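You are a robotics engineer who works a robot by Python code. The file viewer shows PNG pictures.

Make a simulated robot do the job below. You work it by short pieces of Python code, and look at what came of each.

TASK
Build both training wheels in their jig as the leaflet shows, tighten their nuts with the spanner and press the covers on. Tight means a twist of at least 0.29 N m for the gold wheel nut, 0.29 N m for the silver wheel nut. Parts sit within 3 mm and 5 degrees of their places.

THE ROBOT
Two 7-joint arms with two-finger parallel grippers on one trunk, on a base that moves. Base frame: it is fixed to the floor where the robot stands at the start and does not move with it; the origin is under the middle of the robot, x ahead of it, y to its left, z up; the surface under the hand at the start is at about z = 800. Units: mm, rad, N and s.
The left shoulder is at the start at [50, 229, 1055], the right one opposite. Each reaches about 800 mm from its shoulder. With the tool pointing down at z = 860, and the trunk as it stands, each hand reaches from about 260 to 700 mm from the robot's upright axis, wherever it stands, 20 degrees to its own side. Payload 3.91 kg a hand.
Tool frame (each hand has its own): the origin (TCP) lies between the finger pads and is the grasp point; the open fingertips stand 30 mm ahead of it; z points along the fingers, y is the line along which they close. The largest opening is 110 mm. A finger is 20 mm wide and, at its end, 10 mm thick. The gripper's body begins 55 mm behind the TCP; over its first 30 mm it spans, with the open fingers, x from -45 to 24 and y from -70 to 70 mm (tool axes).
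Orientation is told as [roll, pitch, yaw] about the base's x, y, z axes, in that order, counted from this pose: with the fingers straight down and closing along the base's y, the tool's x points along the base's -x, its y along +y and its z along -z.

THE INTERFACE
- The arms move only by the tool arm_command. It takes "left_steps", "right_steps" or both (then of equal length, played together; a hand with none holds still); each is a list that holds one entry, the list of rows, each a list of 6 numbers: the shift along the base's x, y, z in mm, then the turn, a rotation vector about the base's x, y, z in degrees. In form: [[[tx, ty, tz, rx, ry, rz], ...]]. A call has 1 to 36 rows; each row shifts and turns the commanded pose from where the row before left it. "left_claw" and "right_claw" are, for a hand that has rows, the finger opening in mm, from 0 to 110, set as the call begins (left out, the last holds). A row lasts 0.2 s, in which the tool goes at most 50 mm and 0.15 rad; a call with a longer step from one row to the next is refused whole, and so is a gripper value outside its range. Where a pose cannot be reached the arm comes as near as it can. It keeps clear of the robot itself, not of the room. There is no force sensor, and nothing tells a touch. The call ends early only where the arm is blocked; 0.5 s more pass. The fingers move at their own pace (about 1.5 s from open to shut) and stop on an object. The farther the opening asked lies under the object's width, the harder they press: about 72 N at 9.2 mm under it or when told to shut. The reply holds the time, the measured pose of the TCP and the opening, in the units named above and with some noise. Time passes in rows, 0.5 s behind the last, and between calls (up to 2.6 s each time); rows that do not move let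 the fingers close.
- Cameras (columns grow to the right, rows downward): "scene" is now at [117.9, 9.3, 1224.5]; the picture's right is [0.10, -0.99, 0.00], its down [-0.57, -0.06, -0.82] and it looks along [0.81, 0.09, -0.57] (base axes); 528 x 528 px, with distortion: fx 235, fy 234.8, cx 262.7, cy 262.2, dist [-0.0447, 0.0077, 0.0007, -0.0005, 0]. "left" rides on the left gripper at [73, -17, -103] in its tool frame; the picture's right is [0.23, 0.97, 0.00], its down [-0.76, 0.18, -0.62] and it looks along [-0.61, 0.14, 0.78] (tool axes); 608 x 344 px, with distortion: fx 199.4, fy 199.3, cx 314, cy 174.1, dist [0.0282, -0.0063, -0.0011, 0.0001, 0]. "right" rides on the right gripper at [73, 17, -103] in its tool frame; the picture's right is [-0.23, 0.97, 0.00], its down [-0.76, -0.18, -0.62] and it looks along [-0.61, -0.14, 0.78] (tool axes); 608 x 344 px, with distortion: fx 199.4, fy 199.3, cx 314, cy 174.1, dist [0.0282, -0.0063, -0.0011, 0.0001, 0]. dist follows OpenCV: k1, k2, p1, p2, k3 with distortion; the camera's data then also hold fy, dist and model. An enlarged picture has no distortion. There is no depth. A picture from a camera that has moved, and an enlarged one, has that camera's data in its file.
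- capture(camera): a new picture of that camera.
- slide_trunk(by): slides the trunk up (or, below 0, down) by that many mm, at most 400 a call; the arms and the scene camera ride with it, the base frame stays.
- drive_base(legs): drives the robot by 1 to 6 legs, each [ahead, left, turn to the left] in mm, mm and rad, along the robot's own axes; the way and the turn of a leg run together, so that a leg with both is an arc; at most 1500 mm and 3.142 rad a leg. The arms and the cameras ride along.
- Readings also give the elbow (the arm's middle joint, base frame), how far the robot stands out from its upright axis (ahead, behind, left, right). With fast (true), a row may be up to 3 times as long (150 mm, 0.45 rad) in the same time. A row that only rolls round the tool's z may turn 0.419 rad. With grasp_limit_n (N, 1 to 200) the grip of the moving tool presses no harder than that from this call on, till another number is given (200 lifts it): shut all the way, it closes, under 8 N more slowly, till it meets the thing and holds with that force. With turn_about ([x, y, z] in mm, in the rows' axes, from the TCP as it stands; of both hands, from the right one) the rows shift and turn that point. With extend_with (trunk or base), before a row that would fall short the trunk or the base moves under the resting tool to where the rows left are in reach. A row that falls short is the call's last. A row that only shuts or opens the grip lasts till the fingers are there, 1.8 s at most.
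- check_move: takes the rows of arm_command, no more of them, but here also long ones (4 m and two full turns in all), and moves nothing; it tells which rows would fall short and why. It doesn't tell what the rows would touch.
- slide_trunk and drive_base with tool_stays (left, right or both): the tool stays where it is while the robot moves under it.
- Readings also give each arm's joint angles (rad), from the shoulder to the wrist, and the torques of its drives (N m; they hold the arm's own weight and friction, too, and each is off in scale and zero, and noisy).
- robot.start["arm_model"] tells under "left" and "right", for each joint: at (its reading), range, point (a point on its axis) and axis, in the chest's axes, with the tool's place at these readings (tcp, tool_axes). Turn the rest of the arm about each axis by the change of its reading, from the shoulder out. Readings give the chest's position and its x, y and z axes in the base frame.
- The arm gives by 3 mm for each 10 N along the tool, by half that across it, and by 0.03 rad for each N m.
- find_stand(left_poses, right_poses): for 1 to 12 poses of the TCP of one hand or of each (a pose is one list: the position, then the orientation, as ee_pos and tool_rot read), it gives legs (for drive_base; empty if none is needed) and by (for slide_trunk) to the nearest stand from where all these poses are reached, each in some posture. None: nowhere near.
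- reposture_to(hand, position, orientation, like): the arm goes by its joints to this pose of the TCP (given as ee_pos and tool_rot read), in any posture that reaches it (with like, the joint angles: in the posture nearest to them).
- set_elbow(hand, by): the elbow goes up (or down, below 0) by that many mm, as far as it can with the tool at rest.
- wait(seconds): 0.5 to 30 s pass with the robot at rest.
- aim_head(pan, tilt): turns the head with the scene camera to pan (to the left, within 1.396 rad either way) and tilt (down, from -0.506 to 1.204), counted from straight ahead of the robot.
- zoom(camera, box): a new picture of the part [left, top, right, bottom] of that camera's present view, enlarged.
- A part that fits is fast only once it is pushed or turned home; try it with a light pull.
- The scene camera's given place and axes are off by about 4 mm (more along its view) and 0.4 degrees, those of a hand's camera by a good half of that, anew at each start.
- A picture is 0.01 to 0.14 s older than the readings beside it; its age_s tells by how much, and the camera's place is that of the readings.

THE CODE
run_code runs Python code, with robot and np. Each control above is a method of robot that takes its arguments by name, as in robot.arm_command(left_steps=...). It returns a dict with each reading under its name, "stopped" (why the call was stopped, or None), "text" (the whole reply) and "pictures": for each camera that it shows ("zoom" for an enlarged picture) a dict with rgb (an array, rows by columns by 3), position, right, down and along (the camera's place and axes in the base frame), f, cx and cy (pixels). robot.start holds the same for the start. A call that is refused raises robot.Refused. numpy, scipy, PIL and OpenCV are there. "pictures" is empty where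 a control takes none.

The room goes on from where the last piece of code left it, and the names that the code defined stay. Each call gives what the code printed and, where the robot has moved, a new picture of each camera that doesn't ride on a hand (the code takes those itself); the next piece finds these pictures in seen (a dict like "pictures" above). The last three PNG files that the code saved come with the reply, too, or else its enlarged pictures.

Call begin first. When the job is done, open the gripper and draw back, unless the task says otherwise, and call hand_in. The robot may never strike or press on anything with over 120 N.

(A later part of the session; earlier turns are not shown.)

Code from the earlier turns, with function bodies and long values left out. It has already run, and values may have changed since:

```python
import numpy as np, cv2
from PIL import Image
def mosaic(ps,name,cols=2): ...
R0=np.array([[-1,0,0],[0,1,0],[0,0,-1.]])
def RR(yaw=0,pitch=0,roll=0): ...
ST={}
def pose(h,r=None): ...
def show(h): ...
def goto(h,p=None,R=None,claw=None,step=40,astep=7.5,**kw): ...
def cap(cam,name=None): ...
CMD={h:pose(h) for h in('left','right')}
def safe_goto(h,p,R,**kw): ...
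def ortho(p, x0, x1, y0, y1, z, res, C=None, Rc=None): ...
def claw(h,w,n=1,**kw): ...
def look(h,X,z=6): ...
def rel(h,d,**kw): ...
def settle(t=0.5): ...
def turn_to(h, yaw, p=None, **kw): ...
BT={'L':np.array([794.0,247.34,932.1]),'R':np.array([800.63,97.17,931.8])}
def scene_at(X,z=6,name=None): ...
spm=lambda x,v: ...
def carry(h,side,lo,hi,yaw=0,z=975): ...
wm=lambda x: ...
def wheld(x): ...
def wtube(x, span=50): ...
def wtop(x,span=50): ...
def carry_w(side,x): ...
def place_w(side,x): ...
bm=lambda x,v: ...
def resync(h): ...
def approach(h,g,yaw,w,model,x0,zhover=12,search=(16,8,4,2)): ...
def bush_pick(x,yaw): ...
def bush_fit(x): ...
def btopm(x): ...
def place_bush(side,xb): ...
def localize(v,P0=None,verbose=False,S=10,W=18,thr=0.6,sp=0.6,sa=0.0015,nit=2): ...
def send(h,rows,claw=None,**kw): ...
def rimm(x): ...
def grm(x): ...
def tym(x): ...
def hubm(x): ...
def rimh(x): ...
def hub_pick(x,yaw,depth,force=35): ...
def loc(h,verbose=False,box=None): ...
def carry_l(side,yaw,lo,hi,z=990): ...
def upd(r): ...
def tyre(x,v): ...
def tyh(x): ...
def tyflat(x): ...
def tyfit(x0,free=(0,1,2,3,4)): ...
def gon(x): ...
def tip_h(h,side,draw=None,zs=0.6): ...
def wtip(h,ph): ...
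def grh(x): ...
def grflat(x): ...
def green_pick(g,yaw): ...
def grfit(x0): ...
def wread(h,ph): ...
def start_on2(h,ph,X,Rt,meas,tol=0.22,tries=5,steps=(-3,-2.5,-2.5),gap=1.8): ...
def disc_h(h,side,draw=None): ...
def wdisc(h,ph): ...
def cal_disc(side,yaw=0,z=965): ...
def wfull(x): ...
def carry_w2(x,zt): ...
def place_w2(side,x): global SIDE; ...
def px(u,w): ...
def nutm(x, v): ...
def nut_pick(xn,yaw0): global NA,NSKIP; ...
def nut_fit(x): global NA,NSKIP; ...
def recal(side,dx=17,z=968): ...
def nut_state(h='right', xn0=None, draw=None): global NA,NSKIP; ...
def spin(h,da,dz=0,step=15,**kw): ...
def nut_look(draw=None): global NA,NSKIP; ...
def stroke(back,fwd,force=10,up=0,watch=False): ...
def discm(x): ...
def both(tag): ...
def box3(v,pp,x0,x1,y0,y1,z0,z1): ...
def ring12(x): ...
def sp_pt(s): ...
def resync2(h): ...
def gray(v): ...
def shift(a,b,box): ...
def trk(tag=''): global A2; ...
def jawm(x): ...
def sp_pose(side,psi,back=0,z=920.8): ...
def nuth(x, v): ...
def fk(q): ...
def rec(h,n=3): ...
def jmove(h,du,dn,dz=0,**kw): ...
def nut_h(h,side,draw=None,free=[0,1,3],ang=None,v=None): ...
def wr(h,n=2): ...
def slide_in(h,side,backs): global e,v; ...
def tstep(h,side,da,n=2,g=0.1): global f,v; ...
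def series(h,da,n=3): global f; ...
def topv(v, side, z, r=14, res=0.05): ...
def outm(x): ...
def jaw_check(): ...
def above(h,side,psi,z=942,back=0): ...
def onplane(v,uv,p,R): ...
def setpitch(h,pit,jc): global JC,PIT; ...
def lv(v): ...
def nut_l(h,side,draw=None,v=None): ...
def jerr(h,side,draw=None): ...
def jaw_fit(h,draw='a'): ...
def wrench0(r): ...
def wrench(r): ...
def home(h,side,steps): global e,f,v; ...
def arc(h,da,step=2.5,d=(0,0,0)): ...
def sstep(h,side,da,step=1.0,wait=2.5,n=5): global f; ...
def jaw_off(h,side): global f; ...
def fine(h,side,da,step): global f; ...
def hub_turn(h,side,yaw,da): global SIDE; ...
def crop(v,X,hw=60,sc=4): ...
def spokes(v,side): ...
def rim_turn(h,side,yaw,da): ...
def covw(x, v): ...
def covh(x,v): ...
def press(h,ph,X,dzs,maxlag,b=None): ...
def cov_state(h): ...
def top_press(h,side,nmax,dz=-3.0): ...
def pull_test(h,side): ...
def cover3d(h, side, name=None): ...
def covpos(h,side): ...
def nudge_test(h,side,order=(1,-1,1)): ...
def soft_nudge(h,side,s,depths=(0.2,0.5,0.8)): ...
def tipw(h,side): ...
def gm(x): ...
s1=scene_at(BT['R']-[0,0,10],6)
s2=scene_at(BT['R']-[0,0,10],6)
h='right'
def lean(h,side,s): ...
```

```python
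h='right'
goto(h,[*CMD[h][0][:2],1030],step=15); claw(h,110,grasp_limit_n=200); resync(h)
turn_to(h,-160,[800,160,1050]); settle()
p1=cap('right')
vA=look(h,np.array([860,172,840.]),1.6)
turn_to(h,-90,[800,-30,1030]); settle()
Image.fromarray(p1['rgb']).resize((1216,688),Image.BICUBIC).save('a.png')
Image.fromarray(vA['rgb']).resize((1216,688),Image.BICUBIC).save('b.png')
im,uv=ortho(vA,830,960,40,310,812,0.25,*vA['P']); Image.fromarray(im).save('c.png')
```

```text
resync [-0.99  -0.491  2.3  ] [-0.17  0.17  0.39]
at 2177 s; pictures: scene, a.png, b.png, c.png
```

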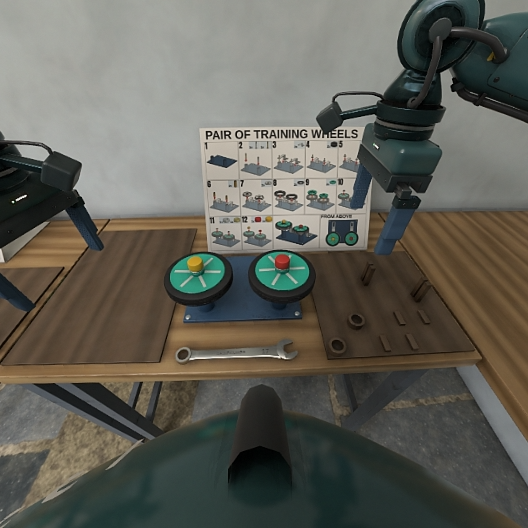

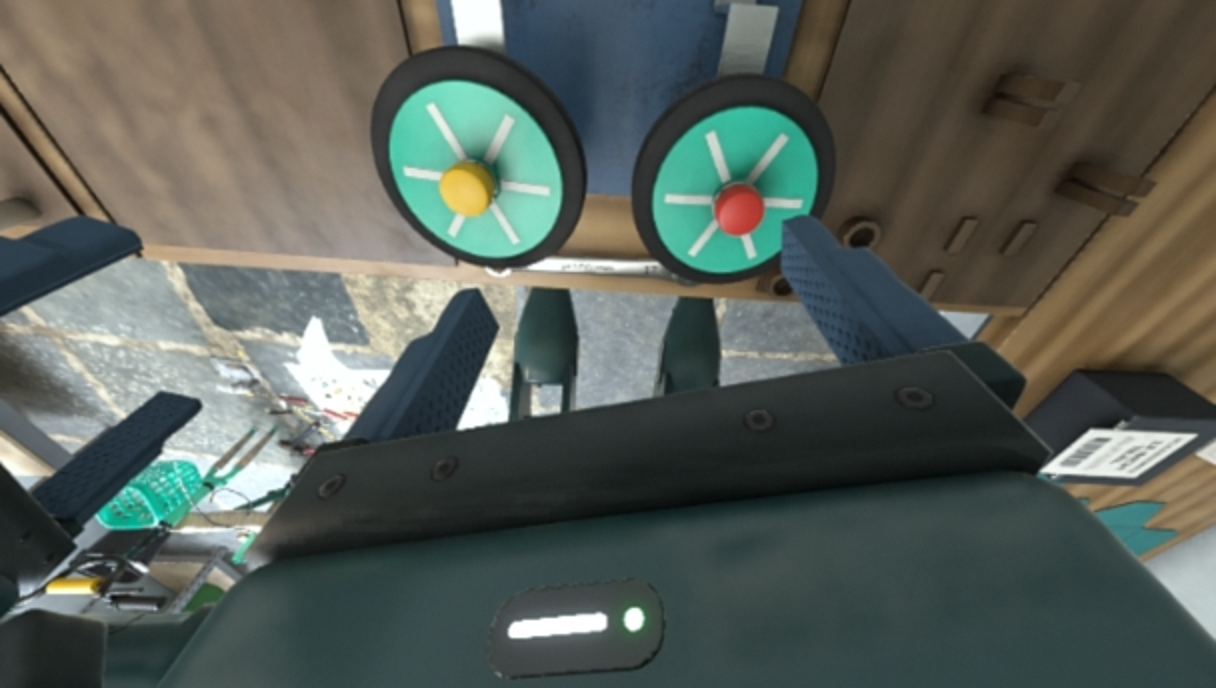

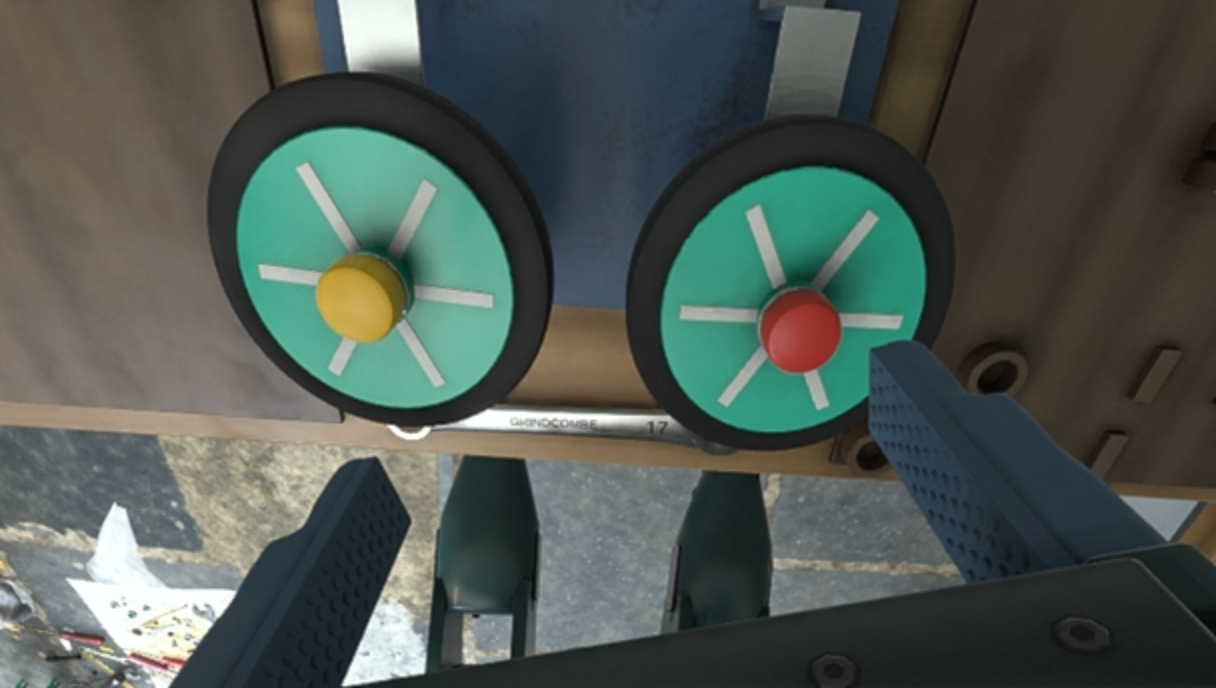

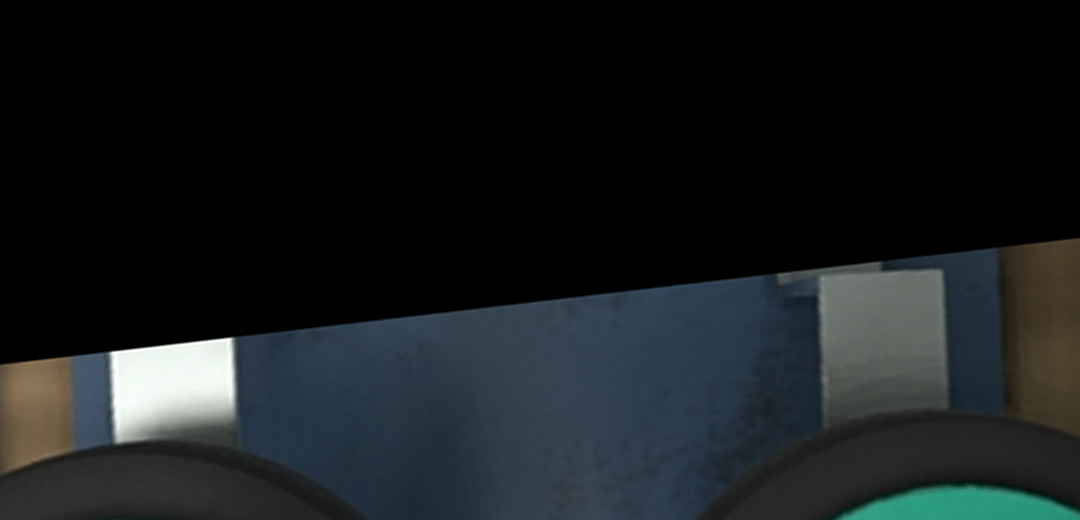

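```python
h='right'
turn_to(h,-90,[860,110,1020]); settle()
vA=look(h,np.array([890,172,830.]),1.2); Image.fromarray(vA['rgb']).resize((1216,688),Image.BICUBIC).save('a.png')
turn_to(h,-30,[800,-90,1020]); turn_to(h,40,[760,-110,1000])
r=safe_goto(h,[760,-110,930],RR(40,-30,-25),step=12,astep=4); settle(); show(h)
p1=cap('right'); Image.fromarray(p1['rgb']).resize((1216,688),Image.BICUBIC).save('b.png')
vB=look(h,np.array([830,130,870.]),3); Image.fromarray(vB['rgb']).resize((1216,688),Image.BICUBIC).save('c.png')
```

```text
NO [760, -110, 930] right hand would fall short: row 5 (row 5: joint 4 at its end (1 is at the shoulder); short by 9.0 mm and 0.087 rad; the last pose is in reach with the trunk moved by -100.0 mm; with extend_with the robot looks for a place from which the rows are in reach)
right [ 760.7 -110.2  999.5] [-0.057 -0.172 40.05 ] w 110.1 q [ 1.76  1.02 -1.34  2.04 -1.3   1.87 -2.76] t 2183.8
at 2184 s; pictures: scene, a.png, b.png, c.png
```

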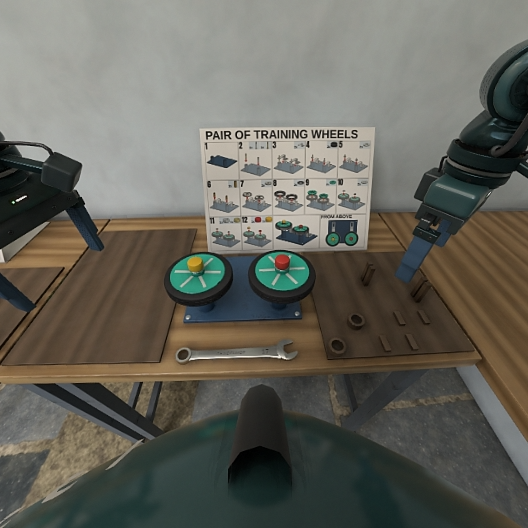

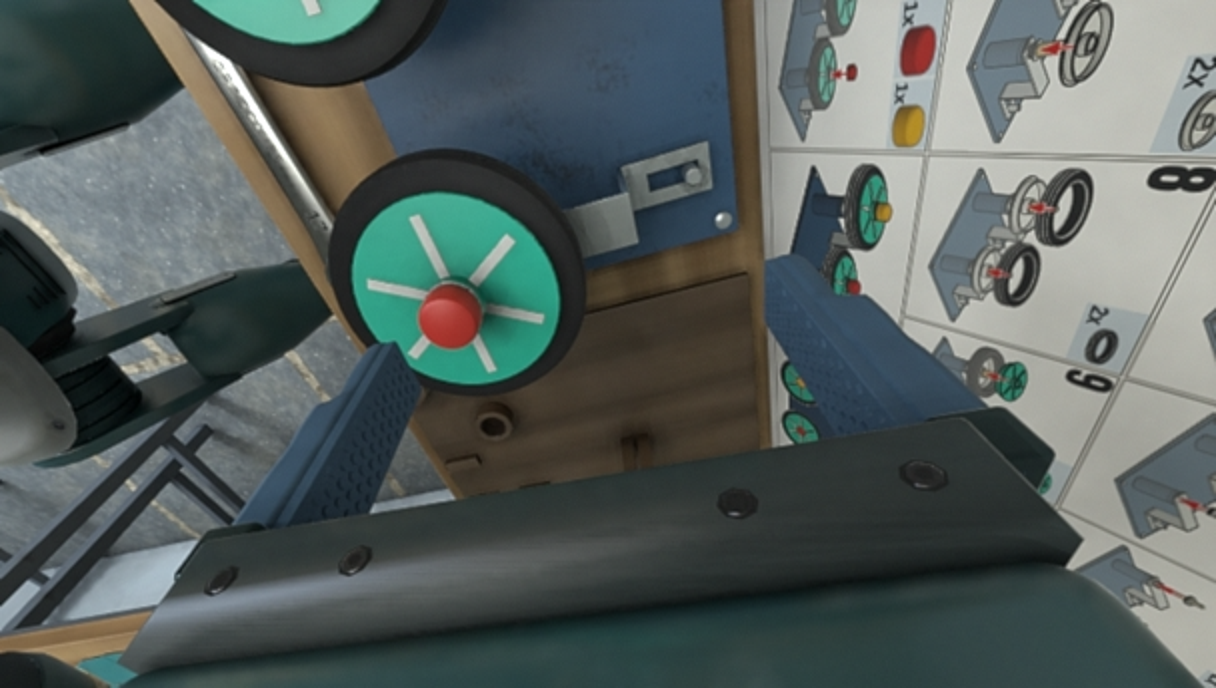

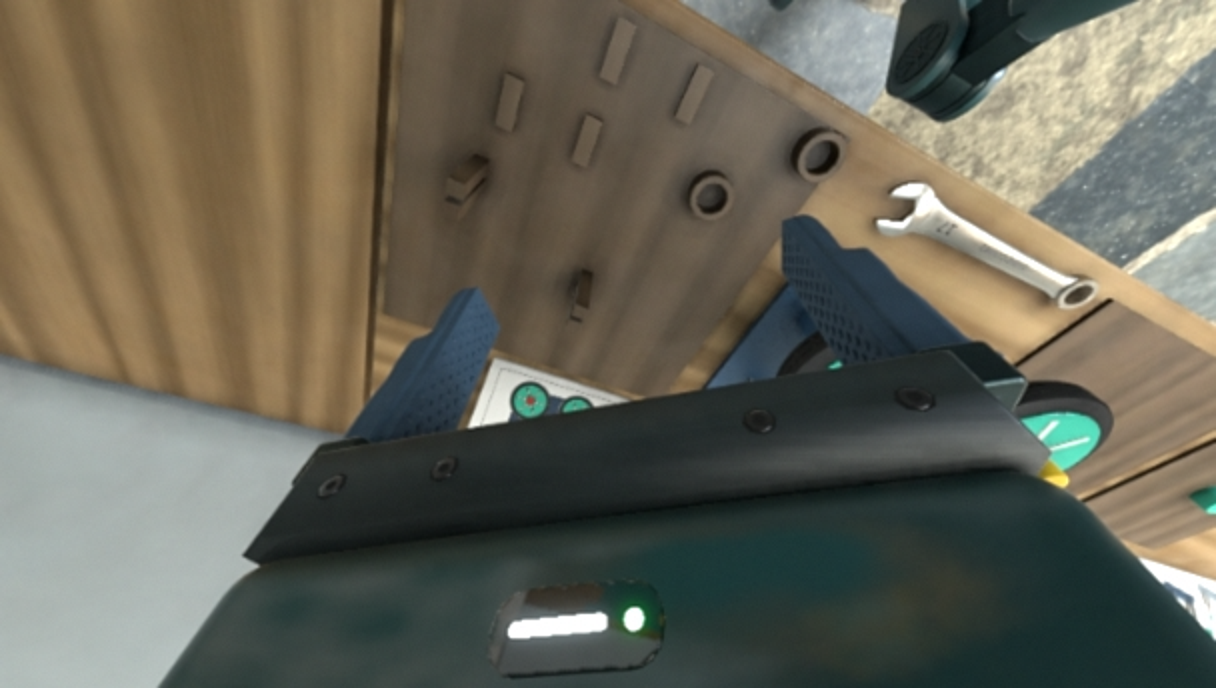

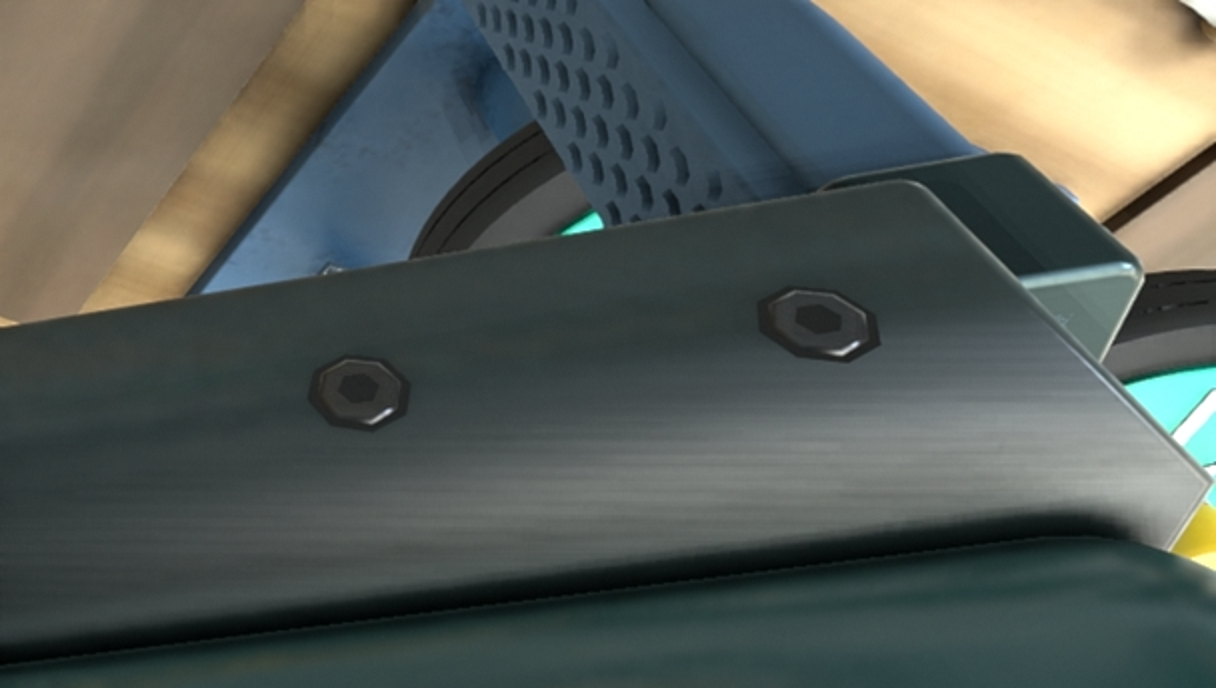

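```python
turn_to('right',-20,[700,-230,1040]); 
goto('left',[690,440,1040],claw=110,step=20,grasp_limit_n=200); settle(2)
show('left'); show('right')
v=scene_at(np.array([790,172,880.]),2.4,'a')
print(spokes(v,'L')[0],spokes(v,'R')[0])
a=scene_at(BT['L']-[0,0,10],6); b_=scene_at(BT['R']-[0,0,10],6)
mosaic([crop(a,BT['L']-[0,0,10],70),crop(b_,BT['R']-[0,0,10],70)],'b',2)
upd(robot.aim_head(pan=0.75,tilt=0.65)); v=scene_at(np.array([740,760,830.]),3,'c'); upd(robot.aim_head(pan=0.0,tilt=0.75));
```

```text
left [ 688.6  440.3 1039.5] [-0.344 -0.172 74.198] w 109.9 q [ 1.92  1.3  -1.28  2.17 -1.11  2.01 -0.86] t 2189.0
right [ 700.8 -229.8 1039.5] [  0.115   0.    -20.111] w 110.1 q [ 2.2   1.4  -1.62  2.07 -1.18  2.01 -2.03] t 2189.0
[29.4, 28.9, 28.8, 29.8, 29.1] [34.0, 34.0, 33.6, 34.3]
at 2192 s; pictures: scene, a.png, b.png, c.png
```

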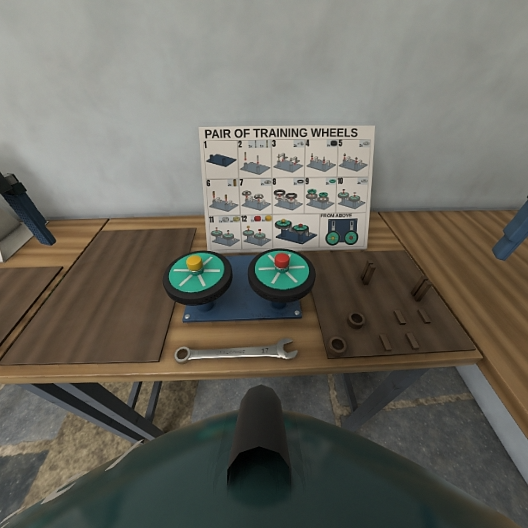

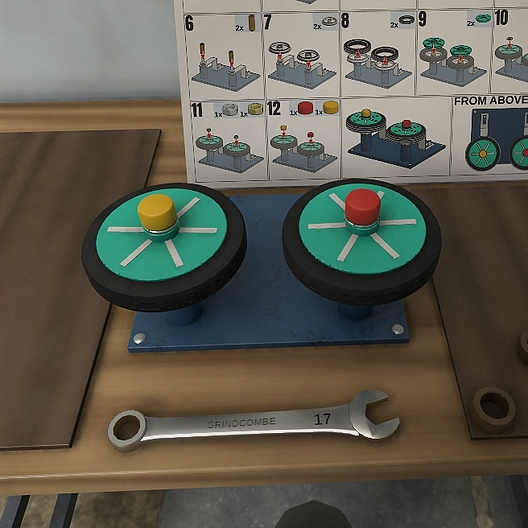

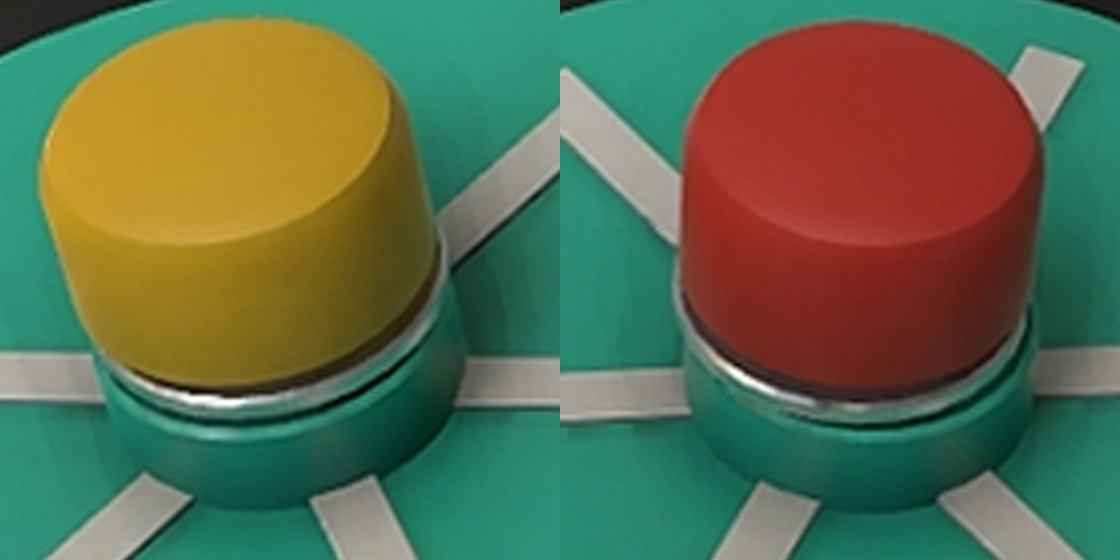

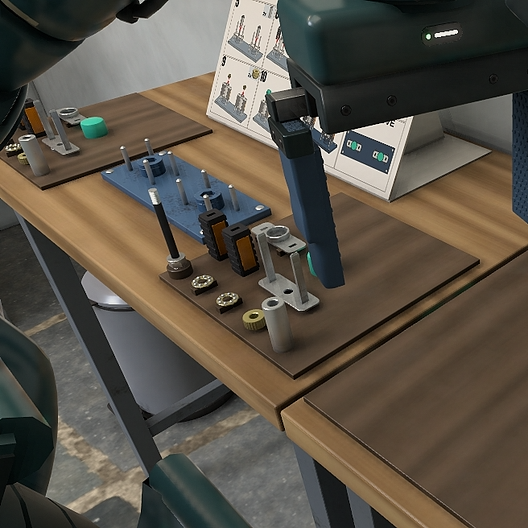

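Request:
hand_in()

```text
Handed in.
```

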